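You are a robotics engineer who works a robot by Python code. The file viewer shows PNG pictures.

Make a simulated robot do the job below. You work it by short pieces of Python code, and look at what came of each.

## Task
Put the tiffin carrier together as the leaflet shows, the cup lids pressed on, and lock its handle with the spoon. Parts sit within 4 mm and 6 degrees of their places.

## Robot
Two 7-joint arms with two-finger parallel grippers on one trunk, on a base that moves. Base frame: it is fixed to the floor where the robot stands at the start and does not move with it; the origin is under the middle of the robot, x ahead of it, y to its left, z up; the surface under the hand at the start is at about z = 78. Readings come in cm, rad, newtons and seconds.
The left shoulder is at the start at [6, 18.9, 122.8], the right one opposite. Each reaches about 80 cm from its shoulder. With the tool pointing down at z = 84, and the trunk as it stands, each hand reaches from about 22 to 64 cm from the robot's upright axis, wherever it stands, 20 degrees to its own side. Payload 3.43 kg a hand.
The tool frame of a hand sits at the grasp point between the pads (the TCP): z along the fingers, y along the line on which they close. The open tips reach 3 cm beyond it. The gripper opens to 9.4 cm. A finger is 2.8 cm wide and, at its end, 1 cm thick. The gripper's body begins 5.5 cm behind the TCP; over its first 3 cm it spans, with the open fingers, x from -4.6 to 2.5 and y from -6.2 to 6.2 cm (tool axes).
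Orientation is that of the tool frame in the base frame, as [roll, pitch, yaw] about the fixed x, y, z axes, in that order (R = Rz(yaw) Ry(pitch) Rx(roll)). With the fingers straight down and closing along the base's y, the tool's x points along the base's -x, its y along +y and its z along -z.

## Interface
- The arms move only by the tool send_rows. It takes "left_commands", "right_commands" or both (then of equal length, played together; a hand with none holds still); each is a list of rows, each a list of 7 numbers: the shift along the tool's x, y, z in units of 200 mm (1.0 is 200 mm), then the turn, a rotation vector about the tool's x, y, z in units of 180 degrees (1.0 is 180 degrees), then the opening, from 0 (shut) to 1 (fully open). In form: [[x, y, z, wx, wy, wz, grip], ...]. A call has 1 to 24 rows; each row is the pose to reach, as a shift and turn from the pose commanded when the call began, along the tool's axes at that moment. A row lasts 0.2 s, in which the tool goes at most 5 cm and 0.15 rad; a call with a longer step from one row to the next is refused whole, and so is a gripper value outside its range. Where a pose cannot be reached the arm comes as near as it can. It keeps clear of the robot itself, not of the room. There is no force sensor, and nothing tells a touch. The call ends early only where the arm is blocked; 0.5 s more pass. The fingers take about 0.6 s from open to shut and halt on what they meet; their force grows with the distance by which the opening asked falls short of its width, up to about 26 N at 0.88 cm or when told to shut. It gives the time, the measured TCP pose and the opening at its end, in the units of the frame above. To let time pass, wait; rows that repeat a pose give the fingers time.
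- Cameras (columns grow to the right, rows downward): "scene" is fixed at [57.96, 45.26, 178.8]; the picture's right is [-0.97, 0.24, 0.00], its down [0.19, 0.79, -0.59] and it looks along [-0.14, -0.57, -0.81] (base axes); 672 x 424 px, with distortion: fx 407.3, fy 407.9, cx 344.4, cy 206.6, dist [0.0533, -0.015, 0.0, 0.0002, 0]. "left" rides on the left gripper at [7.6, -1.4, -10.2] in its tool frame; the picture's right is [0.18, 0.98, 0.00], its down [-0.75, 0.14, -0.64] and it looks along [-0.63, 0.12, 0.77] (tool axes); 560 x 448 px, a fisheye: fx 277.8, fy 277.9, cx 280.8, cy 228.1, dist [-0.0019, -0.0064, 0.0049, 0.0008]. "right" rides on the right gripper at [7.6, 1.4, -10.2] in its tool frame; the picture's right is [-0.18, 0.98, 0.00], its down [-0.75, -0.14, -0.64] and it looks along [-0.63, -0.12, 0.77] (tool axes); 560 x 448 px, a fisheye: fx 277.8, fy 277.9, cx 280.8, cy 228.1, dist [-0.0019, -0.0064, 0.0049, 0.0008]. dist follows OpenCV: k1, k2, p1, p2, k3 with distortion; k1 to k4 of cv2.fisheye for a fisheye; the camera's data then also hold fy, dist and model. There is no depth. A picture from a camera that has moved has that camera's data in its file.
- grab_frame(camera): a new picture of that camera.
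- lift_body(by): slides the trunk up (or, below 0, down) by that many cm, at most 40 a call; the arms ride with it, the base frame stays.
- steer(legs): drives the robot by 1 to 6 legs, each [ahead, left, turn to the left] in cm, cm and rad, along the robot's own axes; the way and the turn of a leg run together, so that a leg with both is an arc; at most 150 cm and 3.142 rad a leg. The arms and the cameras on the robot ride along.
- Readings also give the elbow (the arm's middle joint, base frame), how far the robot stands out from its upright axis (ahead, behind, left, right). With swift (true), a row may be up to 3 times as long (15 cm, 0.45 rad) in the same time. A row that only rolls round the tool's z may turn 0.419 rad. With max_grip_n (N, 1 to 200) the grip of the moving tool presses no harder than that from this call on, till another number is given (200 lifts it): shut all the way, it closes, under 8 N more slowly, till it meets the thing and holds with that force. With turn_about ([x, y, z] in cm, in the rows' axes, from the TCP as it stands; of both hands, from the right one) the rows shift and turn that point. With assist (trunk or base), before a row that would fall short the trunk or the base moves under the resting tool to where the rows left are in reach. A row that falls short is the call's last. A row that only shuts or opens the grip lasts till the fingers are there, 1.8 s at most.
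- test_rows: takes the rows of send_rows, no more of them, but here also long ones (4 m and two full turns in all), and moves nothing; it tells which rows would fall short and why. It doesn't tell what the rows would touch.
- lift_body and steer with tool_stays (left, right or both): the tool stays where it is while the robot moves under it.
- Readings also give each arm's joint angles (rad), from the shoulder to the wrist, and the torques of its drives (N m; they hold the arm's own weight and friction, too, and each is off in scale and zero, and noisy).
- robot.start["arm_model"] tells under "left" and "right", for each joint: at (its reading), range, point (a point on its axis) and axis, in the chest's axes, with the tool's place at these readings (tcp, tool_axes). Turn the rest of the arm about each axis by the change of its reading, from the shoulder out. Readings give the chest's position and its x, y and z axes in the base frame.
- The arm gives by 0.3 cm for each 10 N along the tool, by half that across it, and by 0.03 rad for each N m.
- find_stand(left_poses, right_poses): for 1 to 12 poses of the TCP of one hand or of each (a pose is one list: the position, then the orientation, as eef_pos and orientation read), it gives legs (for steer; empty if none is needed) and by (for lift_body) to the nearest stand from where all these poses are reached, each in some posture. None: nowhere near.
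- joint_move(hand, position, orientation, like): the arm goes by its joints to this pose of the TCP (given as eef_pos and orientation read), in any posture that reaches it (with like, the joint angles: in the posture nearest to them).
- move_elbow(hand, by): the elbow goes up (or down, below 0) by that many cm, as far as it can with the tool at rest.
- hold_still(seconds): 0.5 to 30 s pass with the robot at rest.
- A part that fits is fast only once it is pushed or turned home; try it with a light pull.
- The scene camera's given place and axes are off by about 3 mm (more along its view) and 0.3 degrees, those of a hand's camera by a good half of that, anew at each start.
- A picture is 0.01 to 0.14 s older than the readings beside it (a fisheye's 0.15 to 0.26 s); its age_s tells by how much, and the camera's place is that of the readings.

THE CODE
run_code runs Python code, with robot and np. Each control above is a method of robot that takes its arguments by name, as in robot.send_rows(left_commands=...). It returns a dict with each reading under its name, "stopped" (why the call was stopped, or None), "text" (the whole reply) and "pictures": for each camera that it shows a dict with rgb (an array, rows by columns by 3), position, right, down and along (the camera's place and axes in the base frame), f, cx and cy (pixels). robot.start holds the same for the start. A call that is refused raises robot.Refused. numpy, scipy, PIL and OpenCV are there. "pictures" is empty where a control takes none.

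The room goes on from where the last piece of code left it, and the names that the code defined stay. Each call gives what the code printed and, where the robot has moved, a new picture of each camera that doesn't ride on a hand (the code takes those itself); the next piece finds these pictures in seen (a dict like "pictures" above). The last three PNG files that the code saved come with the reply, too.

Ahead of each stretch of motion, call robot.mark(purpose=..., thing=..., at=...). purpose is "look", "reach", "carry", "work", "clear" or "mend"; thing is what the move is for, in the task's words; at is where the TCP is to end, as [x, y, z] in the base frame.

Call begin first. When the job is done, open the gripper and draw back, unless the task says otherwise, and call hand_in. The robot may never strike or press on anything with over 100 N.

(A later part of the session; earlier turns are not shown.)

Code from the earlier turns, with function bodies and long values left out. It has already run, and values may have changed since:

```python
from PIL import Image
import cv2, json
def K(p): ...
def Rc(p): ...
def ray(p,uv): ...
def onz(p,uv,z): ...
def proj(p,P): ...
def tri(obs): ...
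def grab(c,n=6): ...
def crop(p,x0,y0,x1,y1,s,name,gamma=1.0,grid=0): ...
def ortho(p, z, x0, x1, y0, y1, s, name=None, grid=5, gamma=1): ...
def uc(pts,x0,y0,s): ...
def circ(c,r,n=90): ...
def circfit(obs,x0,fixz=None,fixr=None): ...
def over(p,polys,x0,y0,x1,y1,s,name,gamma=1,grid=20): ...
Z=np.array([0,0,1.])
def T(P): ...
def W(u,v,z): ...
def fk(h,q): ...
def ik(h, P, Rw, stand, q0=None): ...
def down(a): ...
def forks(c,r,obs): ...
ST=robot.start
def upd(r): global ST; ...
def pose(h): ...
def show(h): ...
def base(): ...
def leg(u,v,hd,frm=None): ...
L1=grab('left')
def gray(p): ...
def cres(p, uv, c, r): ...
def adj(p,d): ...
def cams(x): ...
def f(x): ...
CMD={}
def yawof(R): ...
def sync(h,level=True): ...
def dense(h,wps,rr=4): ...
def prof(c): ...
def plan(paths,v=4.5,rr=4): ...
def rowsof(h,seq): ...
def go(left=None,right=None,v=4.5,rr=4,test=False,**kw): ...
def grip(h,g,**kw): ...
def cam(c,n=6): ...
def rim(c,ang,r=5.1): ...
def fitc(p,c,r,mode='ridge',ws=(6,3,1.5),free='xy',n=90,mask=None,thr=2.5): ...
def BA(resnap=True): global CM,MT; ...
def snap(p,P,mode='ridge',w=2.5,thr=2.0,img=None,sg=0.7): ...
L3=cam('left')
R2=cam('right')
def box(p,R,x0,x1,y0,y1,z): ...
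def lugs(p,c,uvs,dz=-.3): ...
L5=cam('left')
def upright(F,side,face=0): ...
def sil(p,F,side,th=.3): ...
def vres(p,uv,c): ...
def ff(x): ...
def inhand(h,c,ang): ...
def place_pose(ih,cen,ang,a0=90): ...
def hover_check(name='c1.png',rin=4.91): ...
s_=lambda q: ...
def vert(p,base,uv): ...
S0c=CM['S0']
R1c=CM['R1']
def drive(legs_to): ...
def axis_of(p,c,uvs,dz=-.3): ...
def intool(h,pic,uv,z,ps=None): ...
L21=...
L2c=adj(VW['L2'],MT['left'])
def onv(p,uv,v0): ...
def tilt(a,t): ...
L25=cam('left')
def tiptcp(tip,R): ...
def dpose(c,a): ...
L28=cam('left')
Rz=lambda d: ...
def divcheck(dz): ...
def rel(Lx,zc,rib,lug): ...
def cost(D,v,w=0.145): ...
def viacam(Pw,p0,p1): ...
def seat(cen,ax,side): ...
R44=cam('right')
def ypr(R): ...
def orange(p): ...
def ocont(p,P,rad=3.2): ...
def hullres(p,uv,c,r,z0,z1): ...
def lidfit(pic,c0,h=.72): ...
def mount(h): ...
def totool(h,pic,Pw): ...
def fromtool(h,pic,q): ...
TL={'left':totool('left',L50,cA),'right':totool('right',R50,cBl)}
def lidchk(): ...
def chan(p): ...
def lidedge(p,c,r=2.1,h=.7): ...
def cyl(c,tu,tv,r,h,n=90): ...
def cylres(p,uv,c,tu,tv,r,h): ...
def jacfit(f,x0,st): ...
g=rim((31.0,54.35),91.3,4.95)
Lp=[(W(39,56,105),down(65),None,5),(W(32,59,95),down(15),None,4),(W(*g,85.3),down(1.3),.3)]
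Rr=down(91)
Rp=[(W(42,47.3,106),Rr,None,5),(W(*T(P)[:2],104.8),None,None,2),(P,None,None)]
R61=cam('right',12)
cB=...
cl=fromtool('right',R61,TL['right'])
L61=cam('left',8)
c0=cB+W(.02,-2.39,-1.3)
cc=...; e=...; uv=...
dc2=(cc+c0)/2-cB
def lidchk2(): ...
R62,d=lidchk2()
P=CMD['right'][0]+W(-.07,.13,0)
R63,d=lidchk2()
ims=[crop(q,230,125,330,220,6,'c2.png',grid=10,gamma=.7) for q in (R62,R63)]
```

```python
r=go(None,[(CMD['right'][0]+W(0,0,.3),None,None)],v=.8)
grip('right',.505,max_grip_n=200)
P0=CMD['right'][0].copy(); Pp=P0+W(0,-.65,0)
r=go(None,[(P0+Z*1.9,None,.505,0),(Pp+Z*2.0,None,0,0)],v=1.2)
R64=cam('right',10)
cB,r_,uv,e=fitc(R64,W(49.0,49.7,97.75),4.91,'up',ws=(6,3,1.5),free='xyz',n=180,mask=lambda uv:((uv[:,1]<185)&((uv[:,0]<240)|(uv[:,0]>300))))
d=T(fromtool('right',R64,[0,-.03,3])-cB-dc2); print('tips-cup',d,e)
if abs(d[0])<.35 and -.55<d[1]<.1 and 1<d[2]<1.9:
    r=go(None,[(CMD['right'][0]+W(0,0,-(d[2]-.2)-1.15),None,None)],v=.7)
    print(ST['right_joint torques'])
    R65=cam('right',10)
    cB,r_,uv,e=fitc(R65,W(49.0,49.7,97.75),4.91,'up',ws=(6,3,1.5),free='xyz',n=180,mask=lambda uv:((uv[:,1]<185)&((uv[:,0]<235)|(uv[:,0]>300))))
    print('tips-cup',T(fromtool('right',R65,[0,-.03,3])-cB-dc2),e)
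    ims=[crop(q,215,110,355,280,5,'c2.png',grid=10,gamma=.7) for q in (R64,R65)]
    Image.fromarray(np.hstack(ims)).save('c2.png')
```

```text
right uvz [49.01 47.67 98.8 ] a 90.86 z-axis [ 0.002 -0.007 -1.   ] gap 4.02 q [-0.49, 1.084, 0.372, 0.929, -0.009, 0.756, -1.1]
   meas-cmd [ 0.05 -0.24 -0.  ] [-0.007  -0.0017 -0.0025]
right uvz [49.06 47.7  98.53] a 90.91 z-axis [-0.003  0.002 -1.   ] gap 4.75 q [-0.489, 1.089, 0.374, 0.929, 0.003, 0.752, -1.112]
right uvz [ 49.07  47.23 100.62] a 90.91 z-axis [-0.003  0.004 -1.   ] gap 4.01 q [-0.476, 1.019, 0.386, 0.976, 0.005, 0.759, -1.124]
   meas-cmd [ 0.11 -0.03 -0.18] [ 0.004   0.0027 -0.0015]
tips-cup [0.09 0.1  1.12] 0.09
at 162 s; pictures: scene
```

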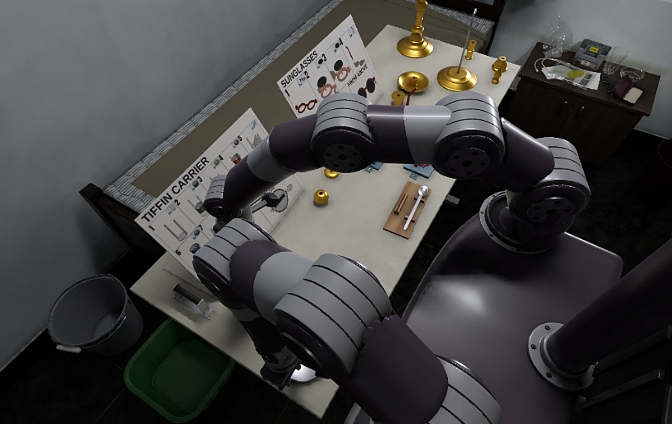

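```python
ims=[crop(q,205,100,365,270,4,'c2.png',grid=10,gamma=.6) for q in (R62,R64)]
Image.fromarray(np.hstack(ims)).save('c2.png')
crop(R64,225,110,345,230,9,'c1.png',grid=10,gamma=.55)
print(T(cB))
```

```text
[48.77 49.42 97.82]
at 162 s; pictures: c2.png, c1.png
```

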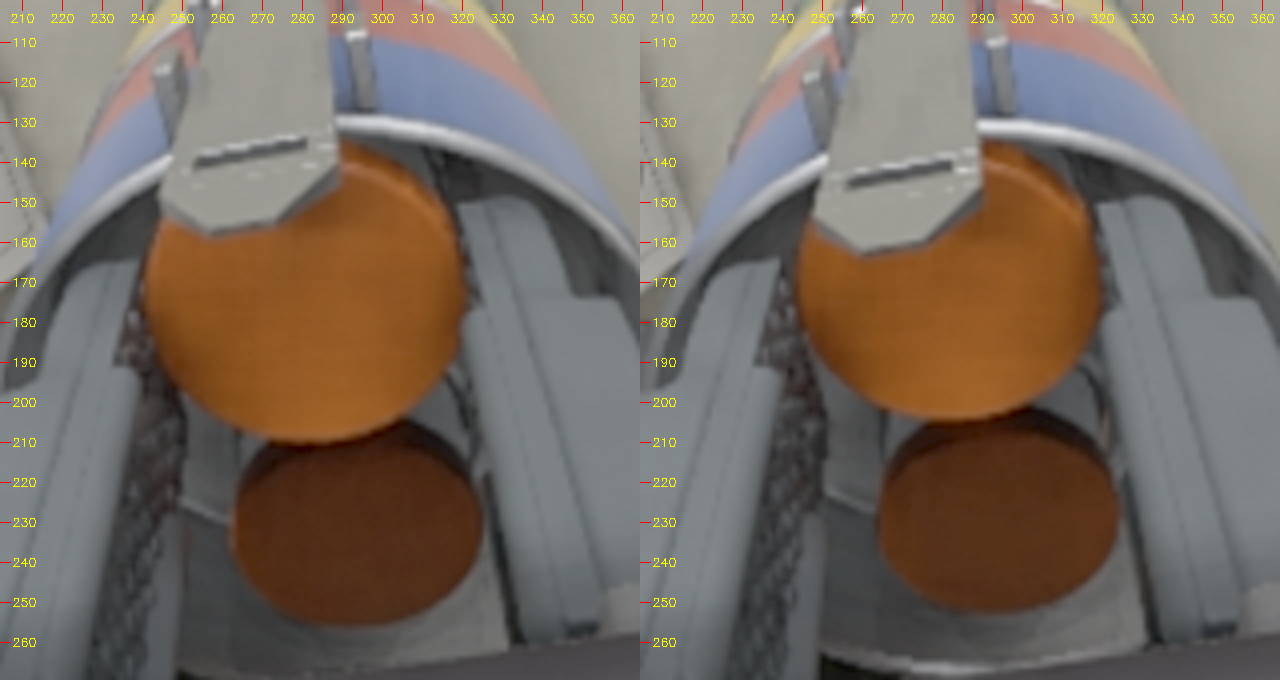

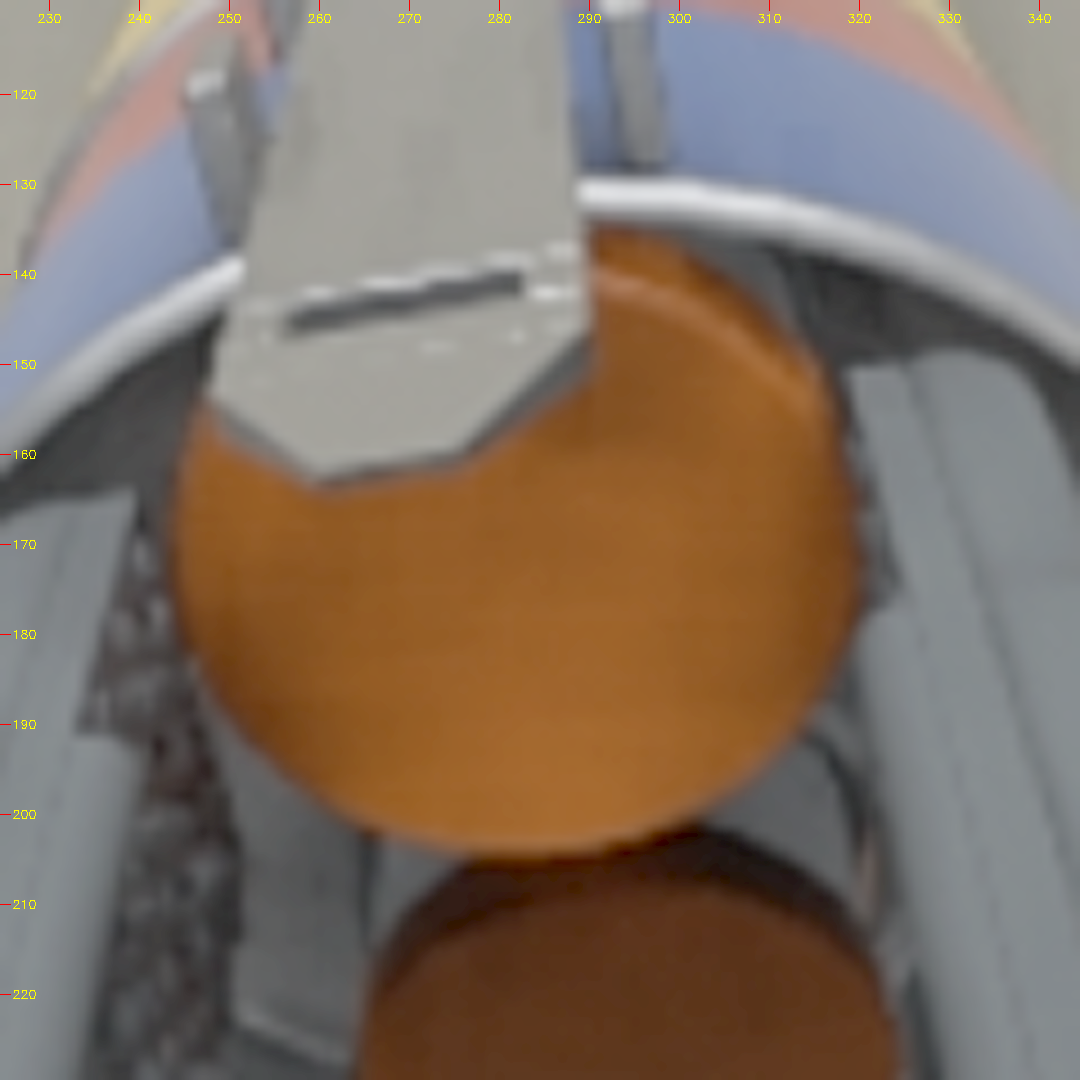

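```python
def topfit(pic,pts,c0,r=2.06,tiltfree=True):
    def f(x):
        a,_=cyl(x[:3],x[3] if tiltfree else 0,0,r,.7,180); H=proj(pic,a).astype(np.float32).reshape(-1,1,2)
        return np.r_[[cv2.pointPolygonTest(H,(float(a_),float(b_)),True) for a_,b_ in pts],x[3]*1e-3]
    s=jacfit(f,np.r_[c0,0],[.02]*3+[.3]); return s.x[:3],round(s.x[3],1),np.median(np.abs(s.fun)).round(2)
p64=uc([(600,274),(680,288),(760,330),(825,405),(858,540),(842,660),(770,765),(680,825),(540,857),(400,835),(280,770),(200,675),(170,550),(190,430)],225,110,9)
c,t,e=topfit(R64,p64,fromtool('right',R64,[.2,0,2.9])); print('lid',T(c-cB-dc2),'tilt',t,e,totool('right',R64,c).round(2))
p62=uc([(365,93),(430,115),(490,160),(535,225),(553,300),(530,395),(460,475),(370,511),(290,516),(190,485),(110,415),(68,310),(85,185)],230,125,6)
c2_,t,e=topfit(R62,p62,fromtool('right',R62,TL['right'])); print('ref R62 tilt',t,e,totool('right',R62,c2_).round(2))
```

```text
lid [ 0.04 -0.34  1.33] tilt 1.0 0.22 [0.43 0.03 2.79]
ref R62 tilt 2.2 0.13 [0.55 0.01 2.12]
at 162 s; pictures: none, as the robot has not moved
```

```python
robot.mark(purpose='mend',thing='second cup lid',at=W(49,47.6,99.4).tolist())
TL['right']=totool('right',R64,c)+np.array([-.04,0,.07])
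r=go(None,[(CMD['right'][0]+W(-.04,.33,-.25),None,None)],v=.4)
R66,d=lidchk2()
if np.hypot(*T(d)[:2])<.2:
    P=CMD['right'][0]-np.r_[d[:2],0]*.7
    r=go(None,[(P-Z*.15,None,None,.05),(P-Z*(d[2]-.2+.15),None,None)],v=.45); print(ST['right_joint torques'])
    R67,d=lidchk2()
    ims=[crop(q,205,110,365,280,4,'c2.png',grid=10,gamma=.6) for q in (R63,R67)]
    Image.fromarray(np.hstack(ims)).save('c2.png')
```

```text
right uvz [ 48.88  47.36 100.35] a 90.91 z-axis [-0.005  0.002 -1.   ] gap 4.01 q [-0.483, 1.035, 0.379, 0.963, 0.003, 0.764, -1.115]
   meas-cmd [-0.04 -0.24 -0.2 ] [ 0.0019  0.0046 -0.0015]
blue [48.95 49.5  97.86] 43 0.12 lid-cup [-0.03 -0.12  0.92]
right uvz [48.8  47.58 99.61] a 90.91 z-axis [-0.003  0.002 -1.   ] gap 4.01 q [-0.485, 1.052, 0.382, 0.955, 0.003, 0.752, -1.114]
   meas-cmd [-0.13 -0.1  -0.07] [ 0.002   0.0026 -0.0015]
[-0.12, -14.99, -9.12, -3.91, 0.02, 0.11, -0.01]
blue [48.51 49.13 98.47] 23 0.2 lid-cup [ 0.24  0.34 -0.49]
at 165 s; pictures: scene, c1.png, c2.png
```

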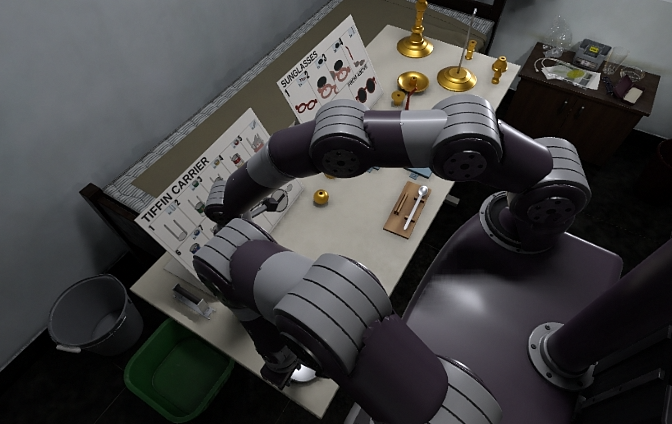

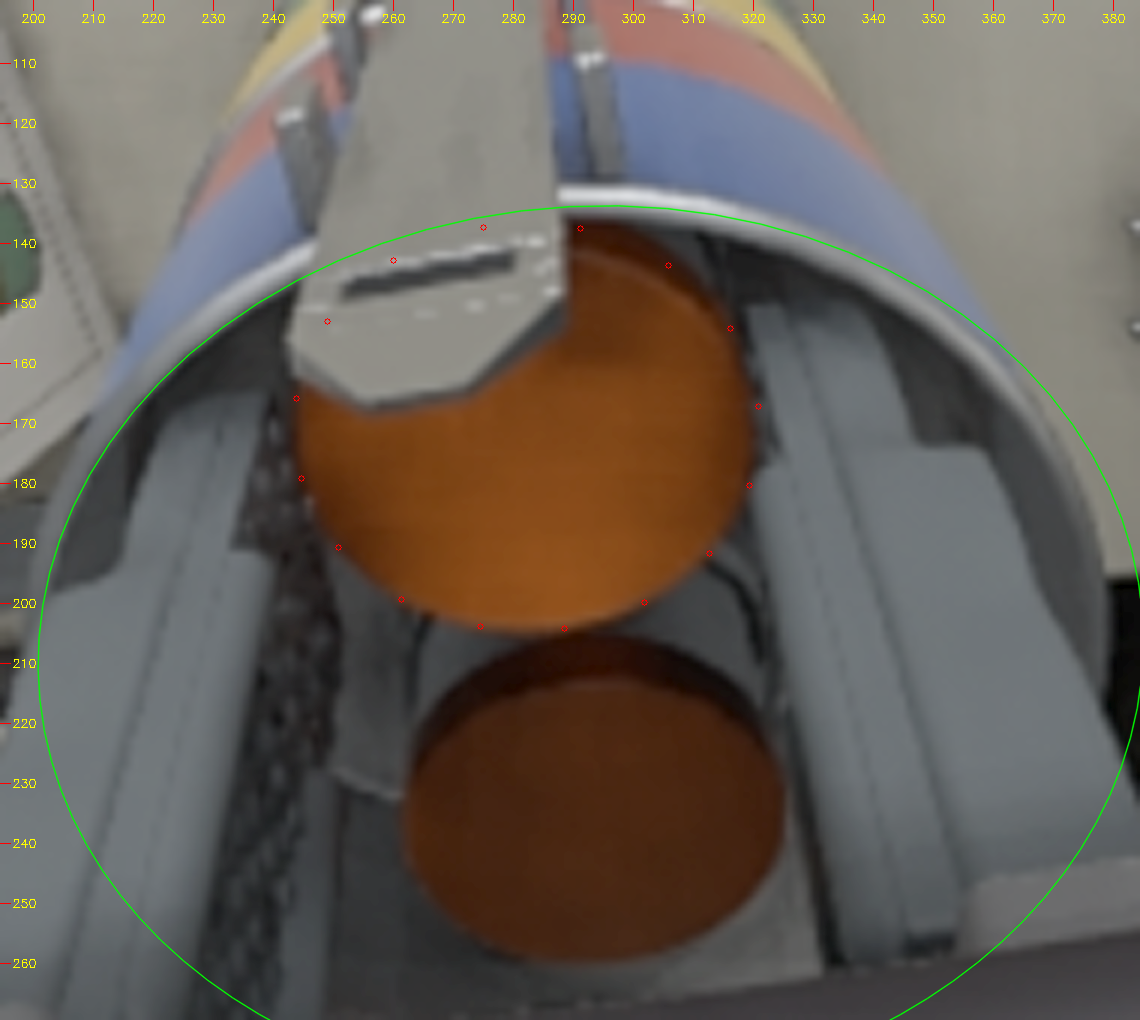

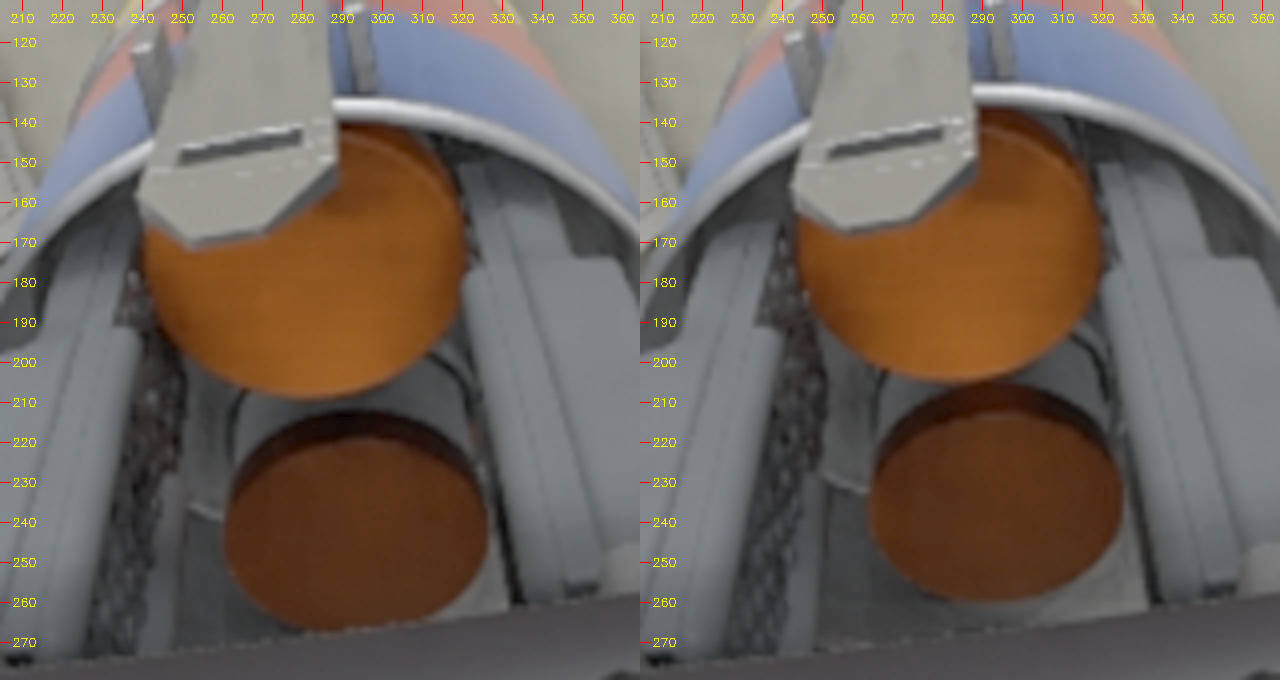

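```python
grip('right',.505)
r=go(None,[(CMD['right'][0]+W(0,-.3,1.7),None,None)],v=1.2)
R68=cam('right',12)
def bluefit(Rx,c0=W(48.95,49.6,97.75)):
    m=lambda uv:((uv[:,1]<175)&((uv[:,0]<240)|(uv[:,0]>300)))
    c,_,_,_=fitc(Rx,c0,4.91,'up',ws=(6,3),free='xy',n=180,mask=m); return fitc(Rx,c,4.91,'up',ws=(3,2,1.5),free='xyz',n=180,mask=m)
cB,_,uv,e=bluefit(R68); print(T(cB),len(uv),e,'tips-cup',T(fromtool('right',R68,[0,-.03,3])-cB-dc2))
over(R68,[[q] for q in circ(cB+dc2+Z*.2,2.08,25)]+[[q] for q in circ(cB,4.91,37)],205,100,375,270,6,'c1.png',grid=10,gamma=.6)
```

```text
right uvz [48.82 47.59 99.59] a 90.91 z-axis [-0.005  0.002 -1.   ] gap 4.69 q [-0.485, 1.056, 0.38, 0.951, 0.003, 0.756, -1.114]
right uvz [ 48.93  47.15 101.26] a 90.91 z-axis [-0.005  0.002 -1.   ] gap 4.69 q [-0.48, 1.005, 0.386, 0.986, 0.003, 0.766, -1.119]
   meas-cmd [-0.01 -0.23 -0.12] [ 0.0019  0.0046 -0.0015]
[48.82 49.38 98.12] 42 0.1 tips-cup [0.02 0.24 1.45]
at 166 s; pictures: scene, c1.png
```

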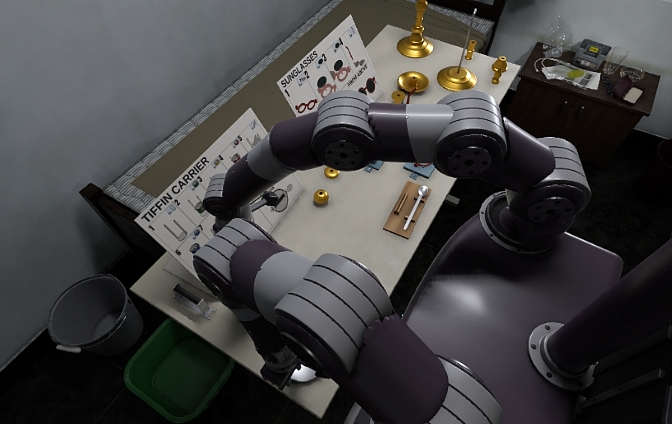

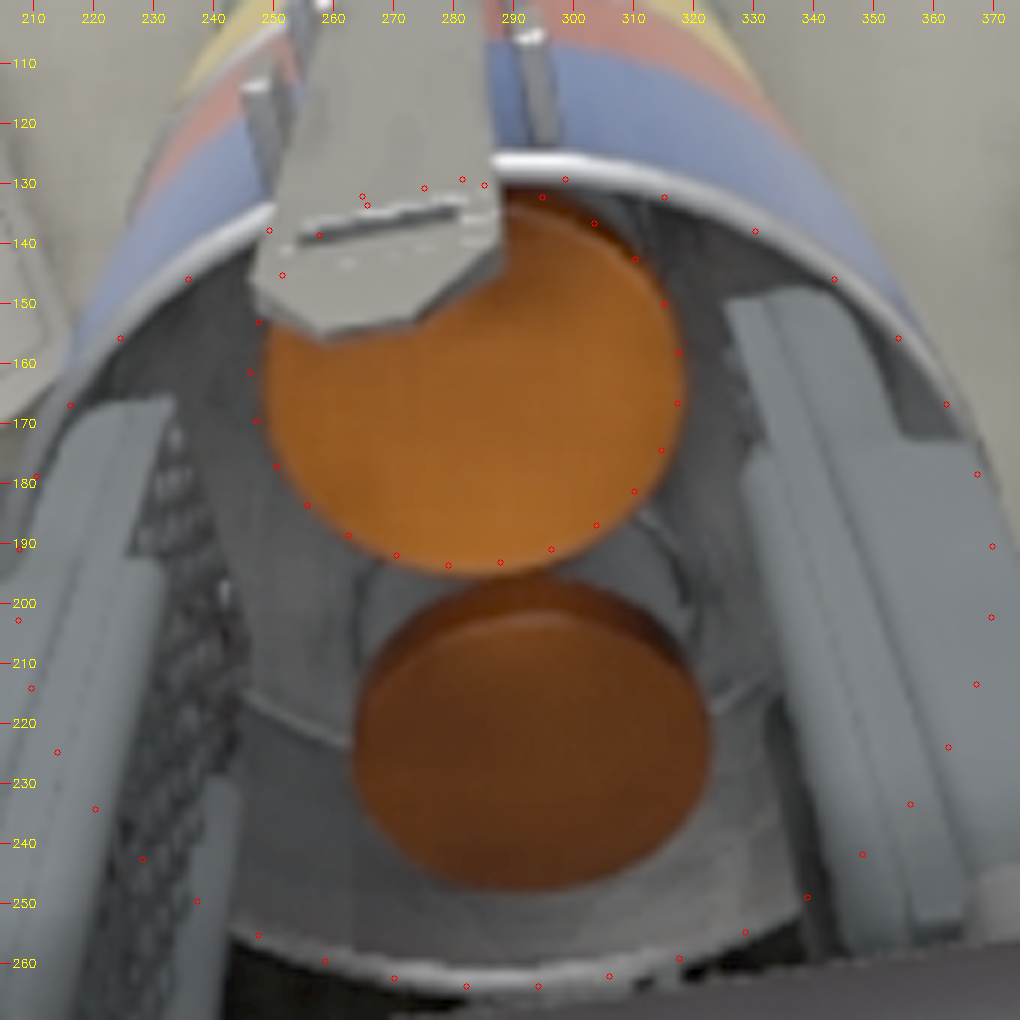

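```python
robot.mark(purpose='work',thing='second cup lid',at=W(48.9,47.2,99.6).tolist())
grip('right',0)
if ST['right_finger_gap']<.3:
    P=CMD['right'][0].copy(); P[2]=98.55
    r=go(None,[(P,None,None)],v=.8); print(ST['right_joint torques'])
    R69=cam('right',12); cB,_,uv,e=bluefit(R69); print(T(cB),len(uv),e,'tips-cup',T(fromtool('right',R69,[0,-.03,3])-cB-dc2))
    crop(R69,205,100,375,270,6,'c1.png',grid=10,gamma=.6)
```

```text
right uvz [ 48.89  47.11 101.26] a 90.97 z-axis [ 0.003  0.005 -1.   ] gap 0.0 q [-0.48, 0.997, 0.393, 0.995, 0.005, 0.752, -1.121]
right uvz [48.96 47.27 99.6 ] a 90.97 z-axis [ 0.002  0.    -1.   ] gap 0.0 q [-0.48, 1.068, 0.374, 0.941, 0.0, 0.759, -1.117]
   meas-cmd [ 0.02 -0.11  1.05] [ 0.     -0.0016 -0.0005]
[-0.37, -3.84, -1.54, -0.09, 0.1, -0.91, -0.01]
[48.8  49.42 97.63] 34 0.17 tips-cup [0.12 0.18 0.18]
at 168 s; pictures: scene, c1.png
```

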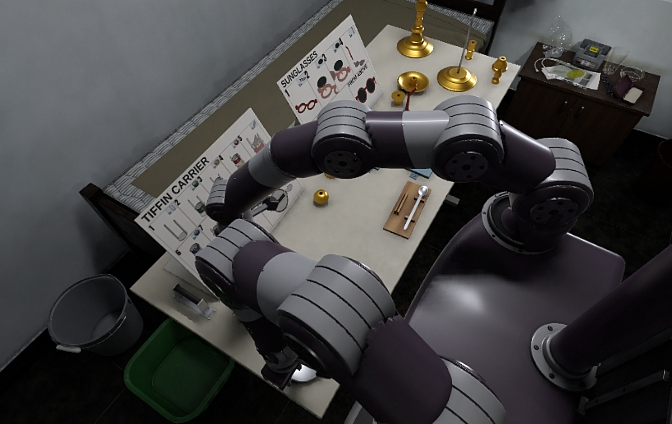

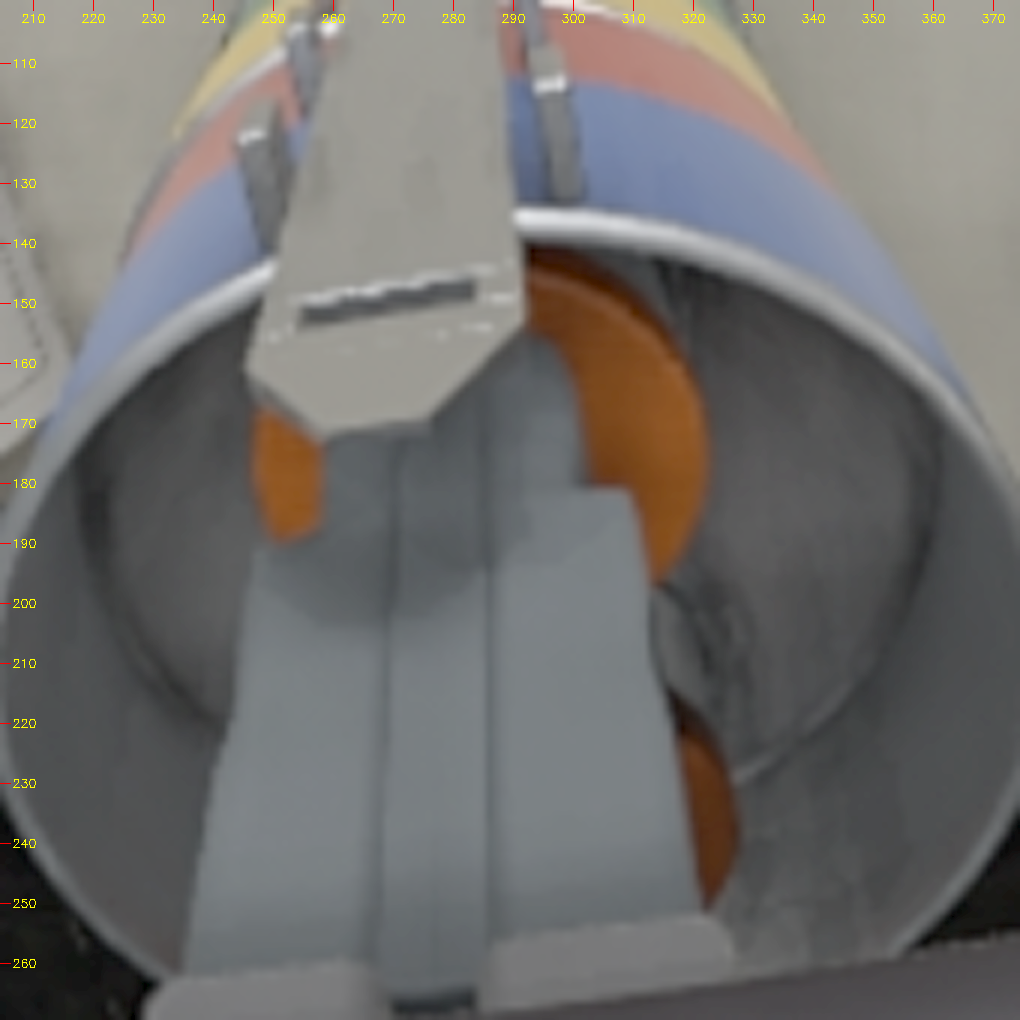

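```python
robot.mark(purpose='clear',thing='second cup lid',at=W(36,30,106).tolist())
r=go(None,[(CMD['right'][0]+Z*3,None,0,0),(W(48.2,49.2,105.5),None,.5)],v=3)
R70=cam('right',14)
cB,_,uv,e=bluefit(R70); print(T(cB),len(uv),e)
over(R70,[[q] for s_ in(1,-1) for q in circ(seat(cB-Z*1.1,91.2,s_),2.08,17)],200,70,355,225,7,'c1.png',grid=10,gamma=.7)
# steel lid under the left hand
L61=cam('left',8)
for z in (79.1,79.4,79.7):
    c,r_,uv,e=fitc(L61,W(31,54.35,z),4.91,'up',ws=(6,3,1.5),free='xyr',n=180,mask=lambda uv:(uv[:,0]<225)&(uv[:,1]<175)); print(z,T(c),round(r_,2),len(uv),e, axis_of(L61,c,[(196,49.5),(237.3,53.3),(194,65.7),(235,69.5)],dz=0))
fl=uc([(165,510),(185,410),(180,620),(240,740),(350,835),(500,873),(760,800),(830,710)],110,30,5)
for z in (78.1,78.3,78.6):
    x,e=circfit([(L61,fl)],list(W(31,54.35,z))+[4.8],fixz=z); print('floor',T(x[:3]),x[3],e)
```

```text
right uvz [ 48.25  49.03 105.18] a 90.97 z-axis [-0.002 -0.002 -1.   ] gap 4.74 q [-0.518, 0.918, 0.372, 1.026, 0.0, 0.826, -1.079]
   meas-cmd [ 0.05 -0.17 -0.32] [-0.002   0.0016 -0.0005]
[48.77 49.67 98.37] 65 0.1
[[-6.35, -1.27], [-6.38, 1.16], [-5.35, -1.27], [-5.39, 1.19]]
79.1 [31.47 54.44 79.1 ] 5.14 64 0.09 -179.5212648539941
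[[-6.24, -1.25], [-6.26, 1.14], [-5.25, -1.25], [-5.29, 1.16]]
79.4 [31.33 54.51 79.4 ] 5.05 64 0.1 -179.51999516711305
[[-6.12, -1.22], [-6.14, 1.12], [-5.15, -1.23], [-5.19, 1.14]]
79.7 [31.19 54.57 79.7 ] 4.96 64 0.1 -179.51099362986102
floor [31.74 54.39 78.1 ] 5.08 0.51
floor [31.64 54.44 78.3 ] 5.02 0.51
floor [31.5 54.5 78.6] 4.93 0.51
at 170 s; pictures: scene, c1.png
```

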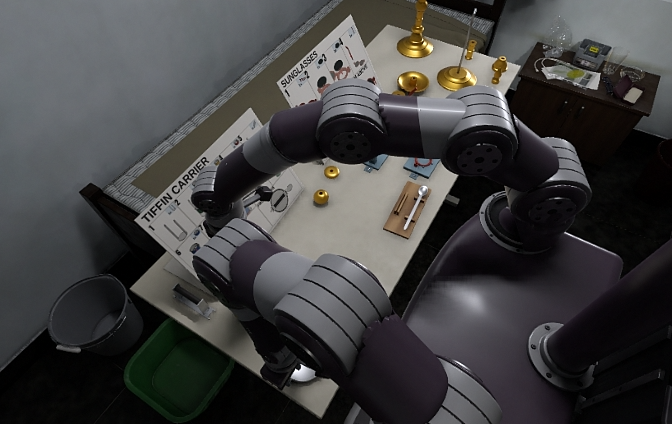

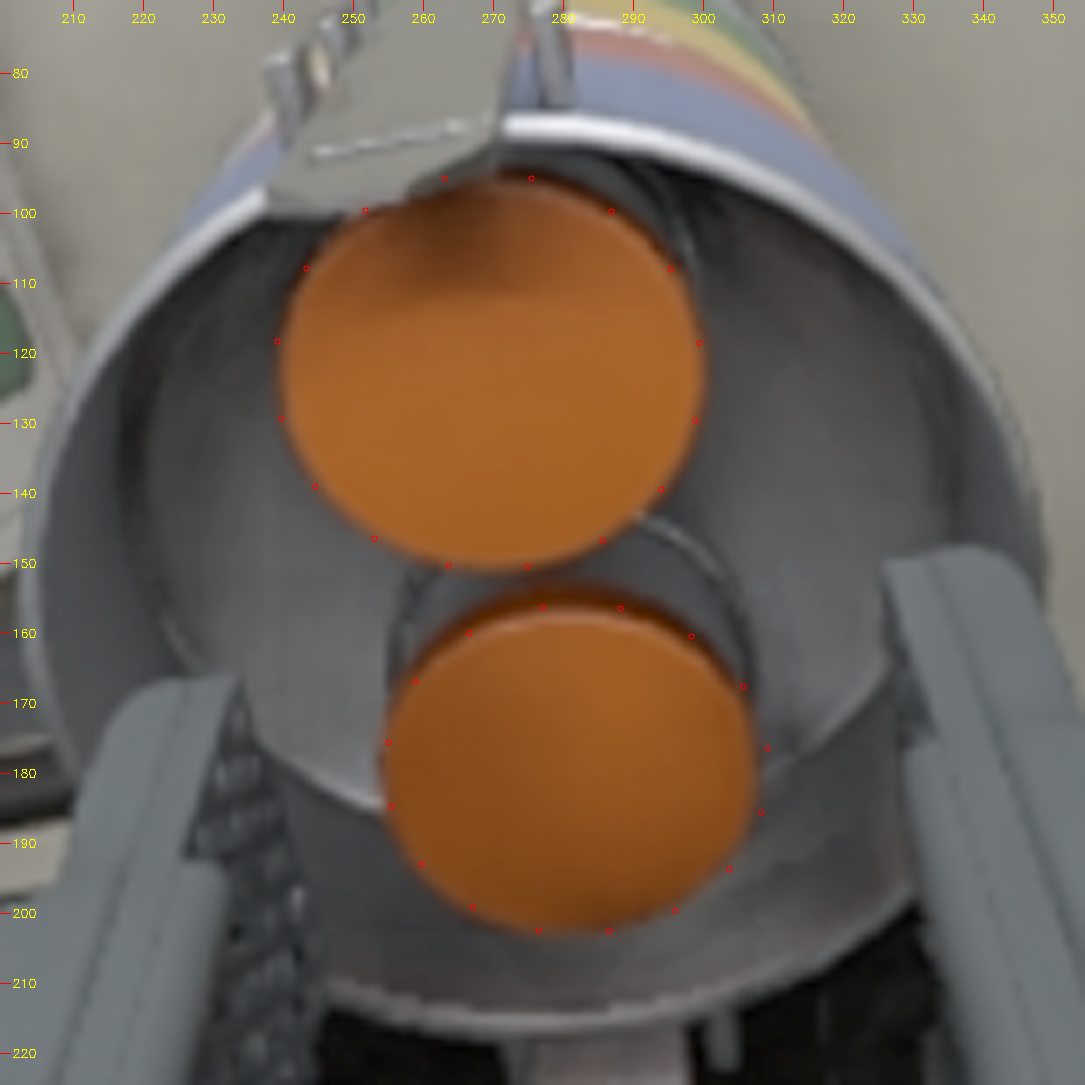

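```python
R2c=R2
tp,e=tri([(L2c,(382.8,172.7)),(R1c,(308,61.3)),(L3,(403.3,201))]); print('tip',T(tp),e)
nk,e=tri([(L2c,(429.5,29.5)),(R1c,(219.5,87.3)),(L25,(348,105))]); print('neck',T(nk),e,np.linalg.norm(tp-nk))
# leaflet plane: rectify the top view
pa,e=tri([(CM['S0'],(219,298.5)),(CM['L1'],(343,189.3)),(R1c,(500.5,195.7))]); pb,e2=tri([(S0c,(134.5,220.5)),(R1c,(535,319.5))]); pc=onz(CM['S0'],(304.5,187),pa[2]); print(T(pa),T(pb),T(pc),e,e2)
ex=(pc-pa)/np.linalg.norm(pc-pa); ey=pb-pa; ey-=ex*(ey@ex); ey/=np.linalg.norm(ey)
def leaf(p,x0,x1,y0,y1,s):
    X,Y=np.meshgrid(np.arange(x0,x1,1/s),np.arange(y1,y0,-1/s)); uv=proj(p,pa+X.reshape(-1,1)*ex+Y.reshape(-1,1)*ey).astype(np.float32).reshape(X.shape+(2,))
    im=cv2.remap(p['rgb'],uv[...,0],uv[...,1],cv2.INTER_CUBIC).astype(float); return np.clip(im*235/np.percentile(im,90),0,255).astype(np.uint8)
ims=[leaf(q,25,42,0,11,42) for q in (L5,L3,R44,L21)]
Image.fromarray(np.vstack([np.hstack(ims[:2]),np.hstack(ims[2:])])).save('c1.png')
ims=[leaf(q,0,24,0,11,50) for q in (L28,R44)]
Image.fromarray(np.vstack(ims)).save('c2.png')
ims=[leaf(q,22,42,9,28,36) for q in (R44,L1)]
Image.fromarray(ims[0]).resize((1200,1140)).save('c3.png')
```

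```text
tip [26.9  10.29 80.35] [0.13, 0.03, 0.12]
neck [28.21 -3.4  80.46] [0.01, 0.04, 0.03] 13.75306834435055
[58.38 53.59 78.4 ] [ 73.06  54.57 104.46] [60.87 11.41 78.4 ] [0.09, 0.19, 0.12] [0.03, 0.03]
at 170 s; pictures: c1.png, c2.png, c3.png
```

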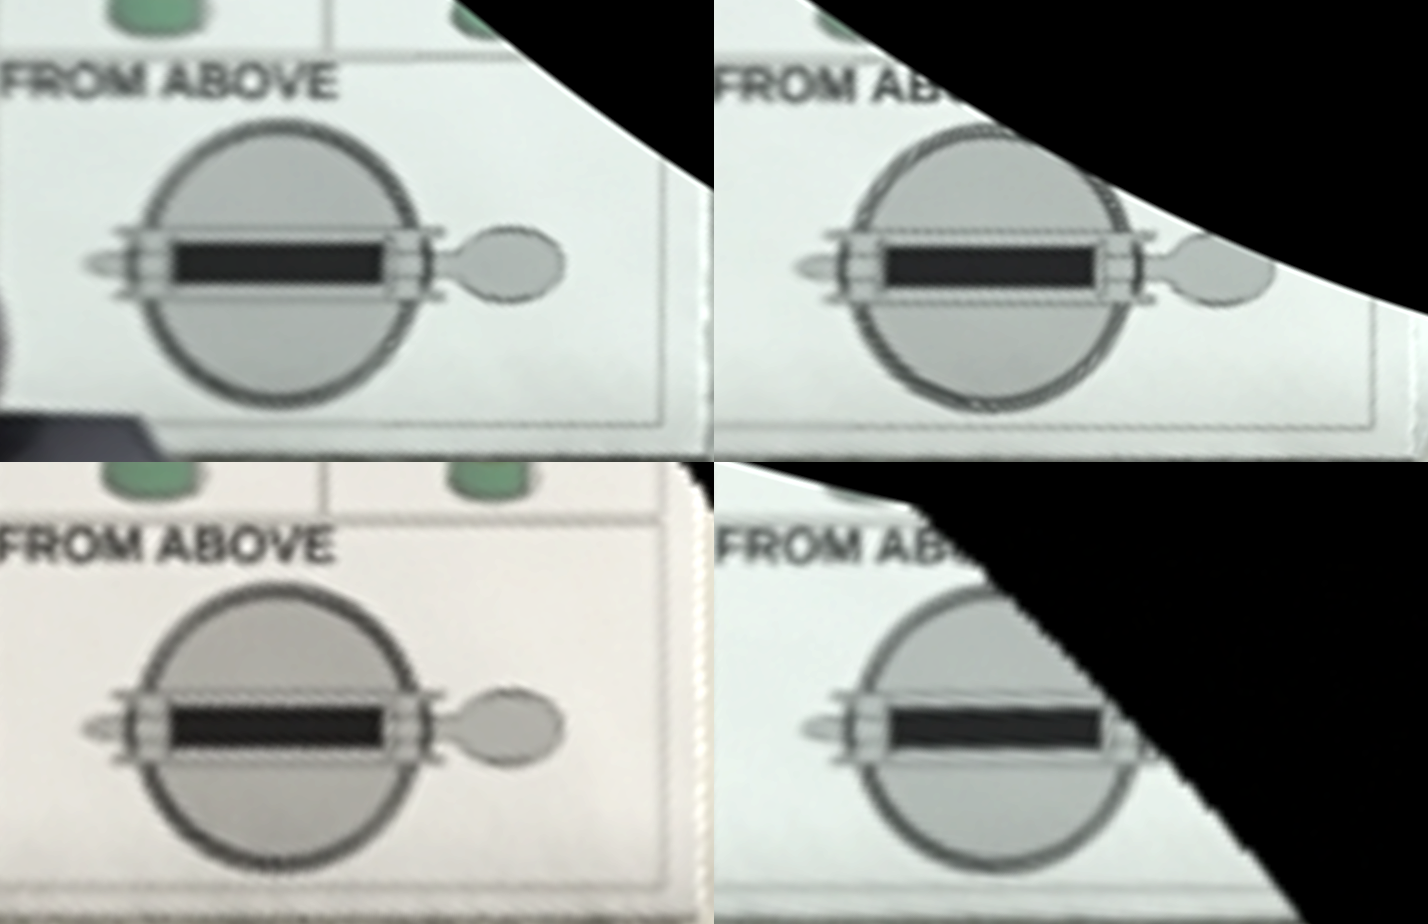

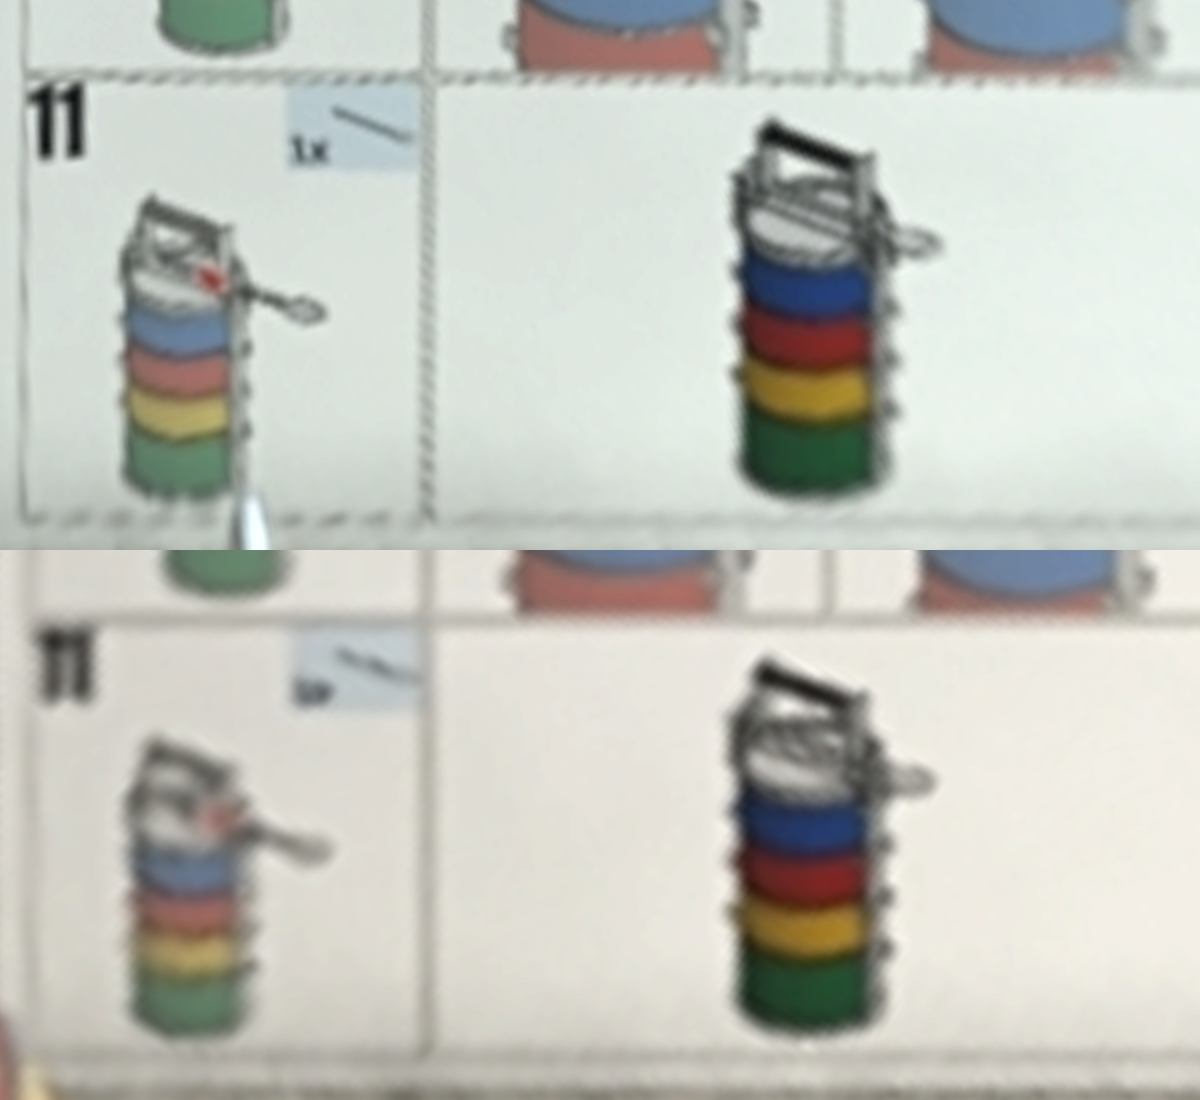

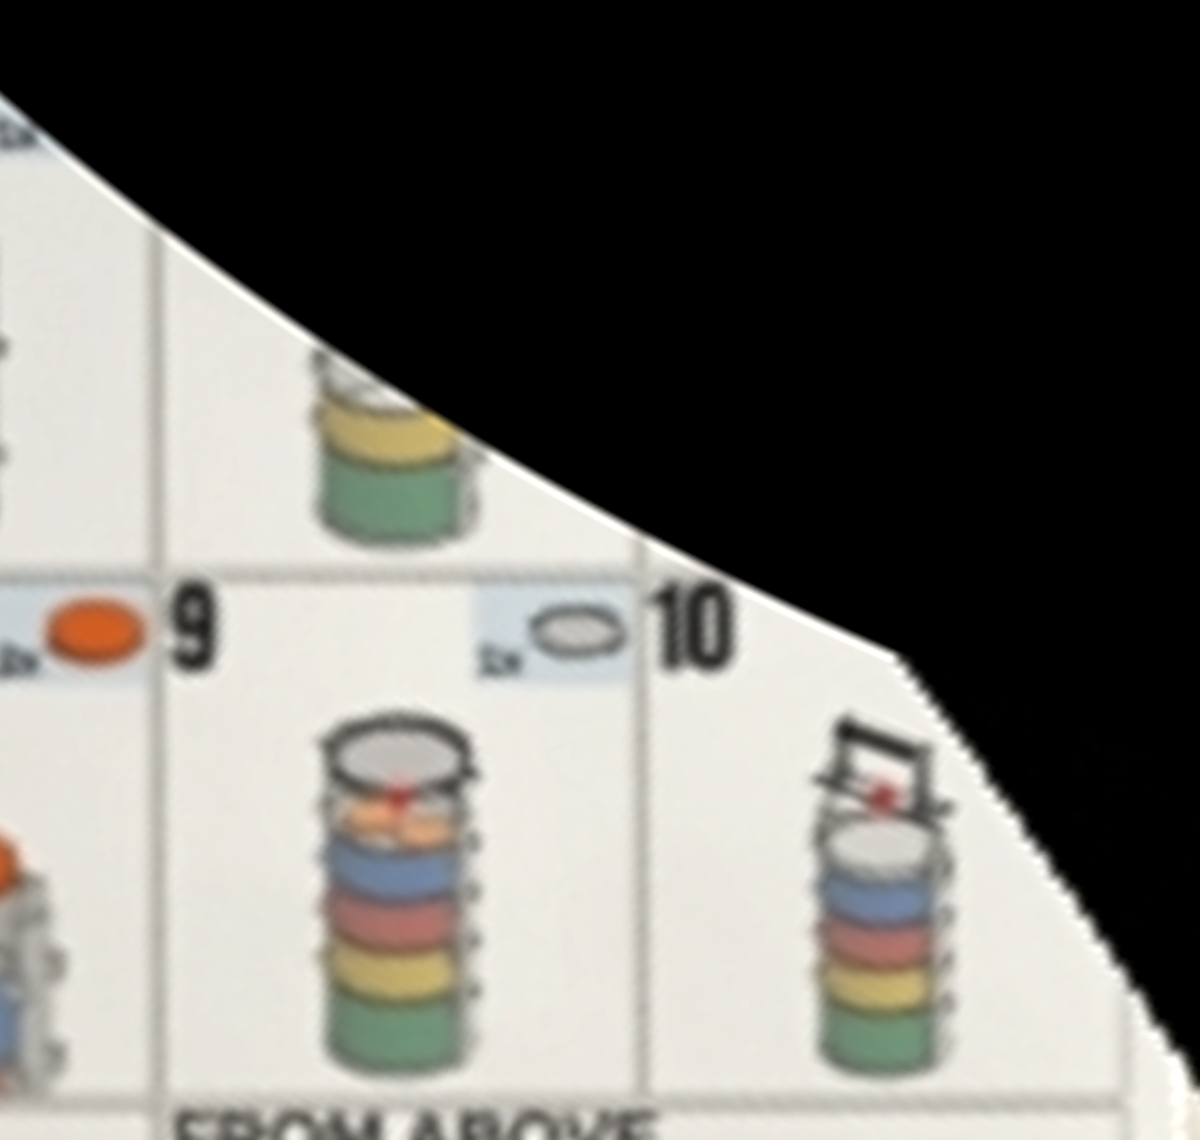

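```python
import inspect
print(pose('left'),pose('right'))
```

```text
(array([64.19, 19.62, 85.45]), array([[-7.15403638e-01,  6.98711306e-01, -3.80706442e-04],
       [ 6.98708547e-01,  7.15399042e-01, -3.25220970e-03],
       [-1.99999867e-03, -2.59264550e-03, -9.99994639e-01]])) (array([ 6.8790e+01, -5.0000e-02,  1.0518e+02]), array([[-7.01287323e-01, -7.12874217e-01, -2.53794094e-03],
       [-7.12875929e-01,  7.01290107e-01, -3.08842417e-04],
       [ 1.99999867e-03,  1.59264973e-03, -9.99996732e-01]]))
at 170 s; pictures: none, as the robot has not moved
```

```python
L71=cam('left'); R71=cam('right'); S71=cam('scene')
crop(L71,0,0,560,448,2,'a.png',0.8,40); crop(R71,0,0,560,448,2,'b.png',0.8,40); crop(S71,0,0,672,424,2,'c.png',0.8,40)
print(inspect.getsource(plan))
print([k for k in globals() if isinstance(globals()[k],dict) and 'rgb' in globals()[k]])
print(CM.keys())
```

```text
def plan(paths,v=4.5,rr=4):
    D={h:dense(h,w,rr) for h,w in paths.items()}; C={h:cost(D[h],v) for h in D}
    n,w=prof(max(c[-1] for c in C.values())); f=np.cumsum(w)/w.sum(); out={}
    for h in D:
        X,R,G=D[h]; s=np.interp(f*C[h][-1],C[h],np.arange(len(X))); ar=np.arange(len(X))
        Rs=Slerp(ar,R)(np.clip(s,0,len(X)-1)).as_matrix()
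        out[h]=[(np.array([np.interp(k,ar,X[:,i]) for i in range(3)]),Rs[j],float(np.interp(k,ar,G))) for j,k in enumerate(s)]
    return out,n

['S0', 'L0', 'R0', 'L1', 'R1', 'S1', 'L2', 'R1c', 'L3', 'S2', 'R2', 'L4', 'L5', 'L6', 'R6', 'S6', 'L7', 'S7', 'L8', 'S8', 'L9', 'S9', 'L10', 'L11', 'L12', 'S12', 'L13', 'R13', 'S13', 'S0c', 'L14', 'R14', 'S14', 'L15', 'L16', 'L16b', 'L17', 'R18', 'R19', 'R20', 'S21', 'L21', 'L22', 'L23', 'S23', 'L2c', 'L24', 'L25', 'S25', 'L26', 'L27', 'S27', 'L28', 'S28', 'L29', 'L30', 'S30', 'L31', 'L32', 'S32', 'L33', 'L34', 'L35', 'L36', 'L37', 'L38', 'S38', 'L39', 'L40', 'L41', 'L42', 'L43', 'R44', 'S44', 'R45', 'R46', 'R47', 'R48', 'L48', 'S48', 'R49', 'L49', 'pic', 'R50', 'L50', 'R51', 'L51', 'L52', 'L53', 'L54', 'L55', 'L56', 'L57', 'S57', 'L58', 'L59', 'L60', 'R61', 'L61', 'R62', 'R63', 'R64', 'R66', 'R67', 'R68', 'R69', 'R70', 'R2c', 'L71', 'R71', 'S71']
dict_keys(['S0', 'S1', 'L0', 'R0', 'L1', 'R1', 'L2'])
at 170 s; pictures: a.png, b.png, c.png
```

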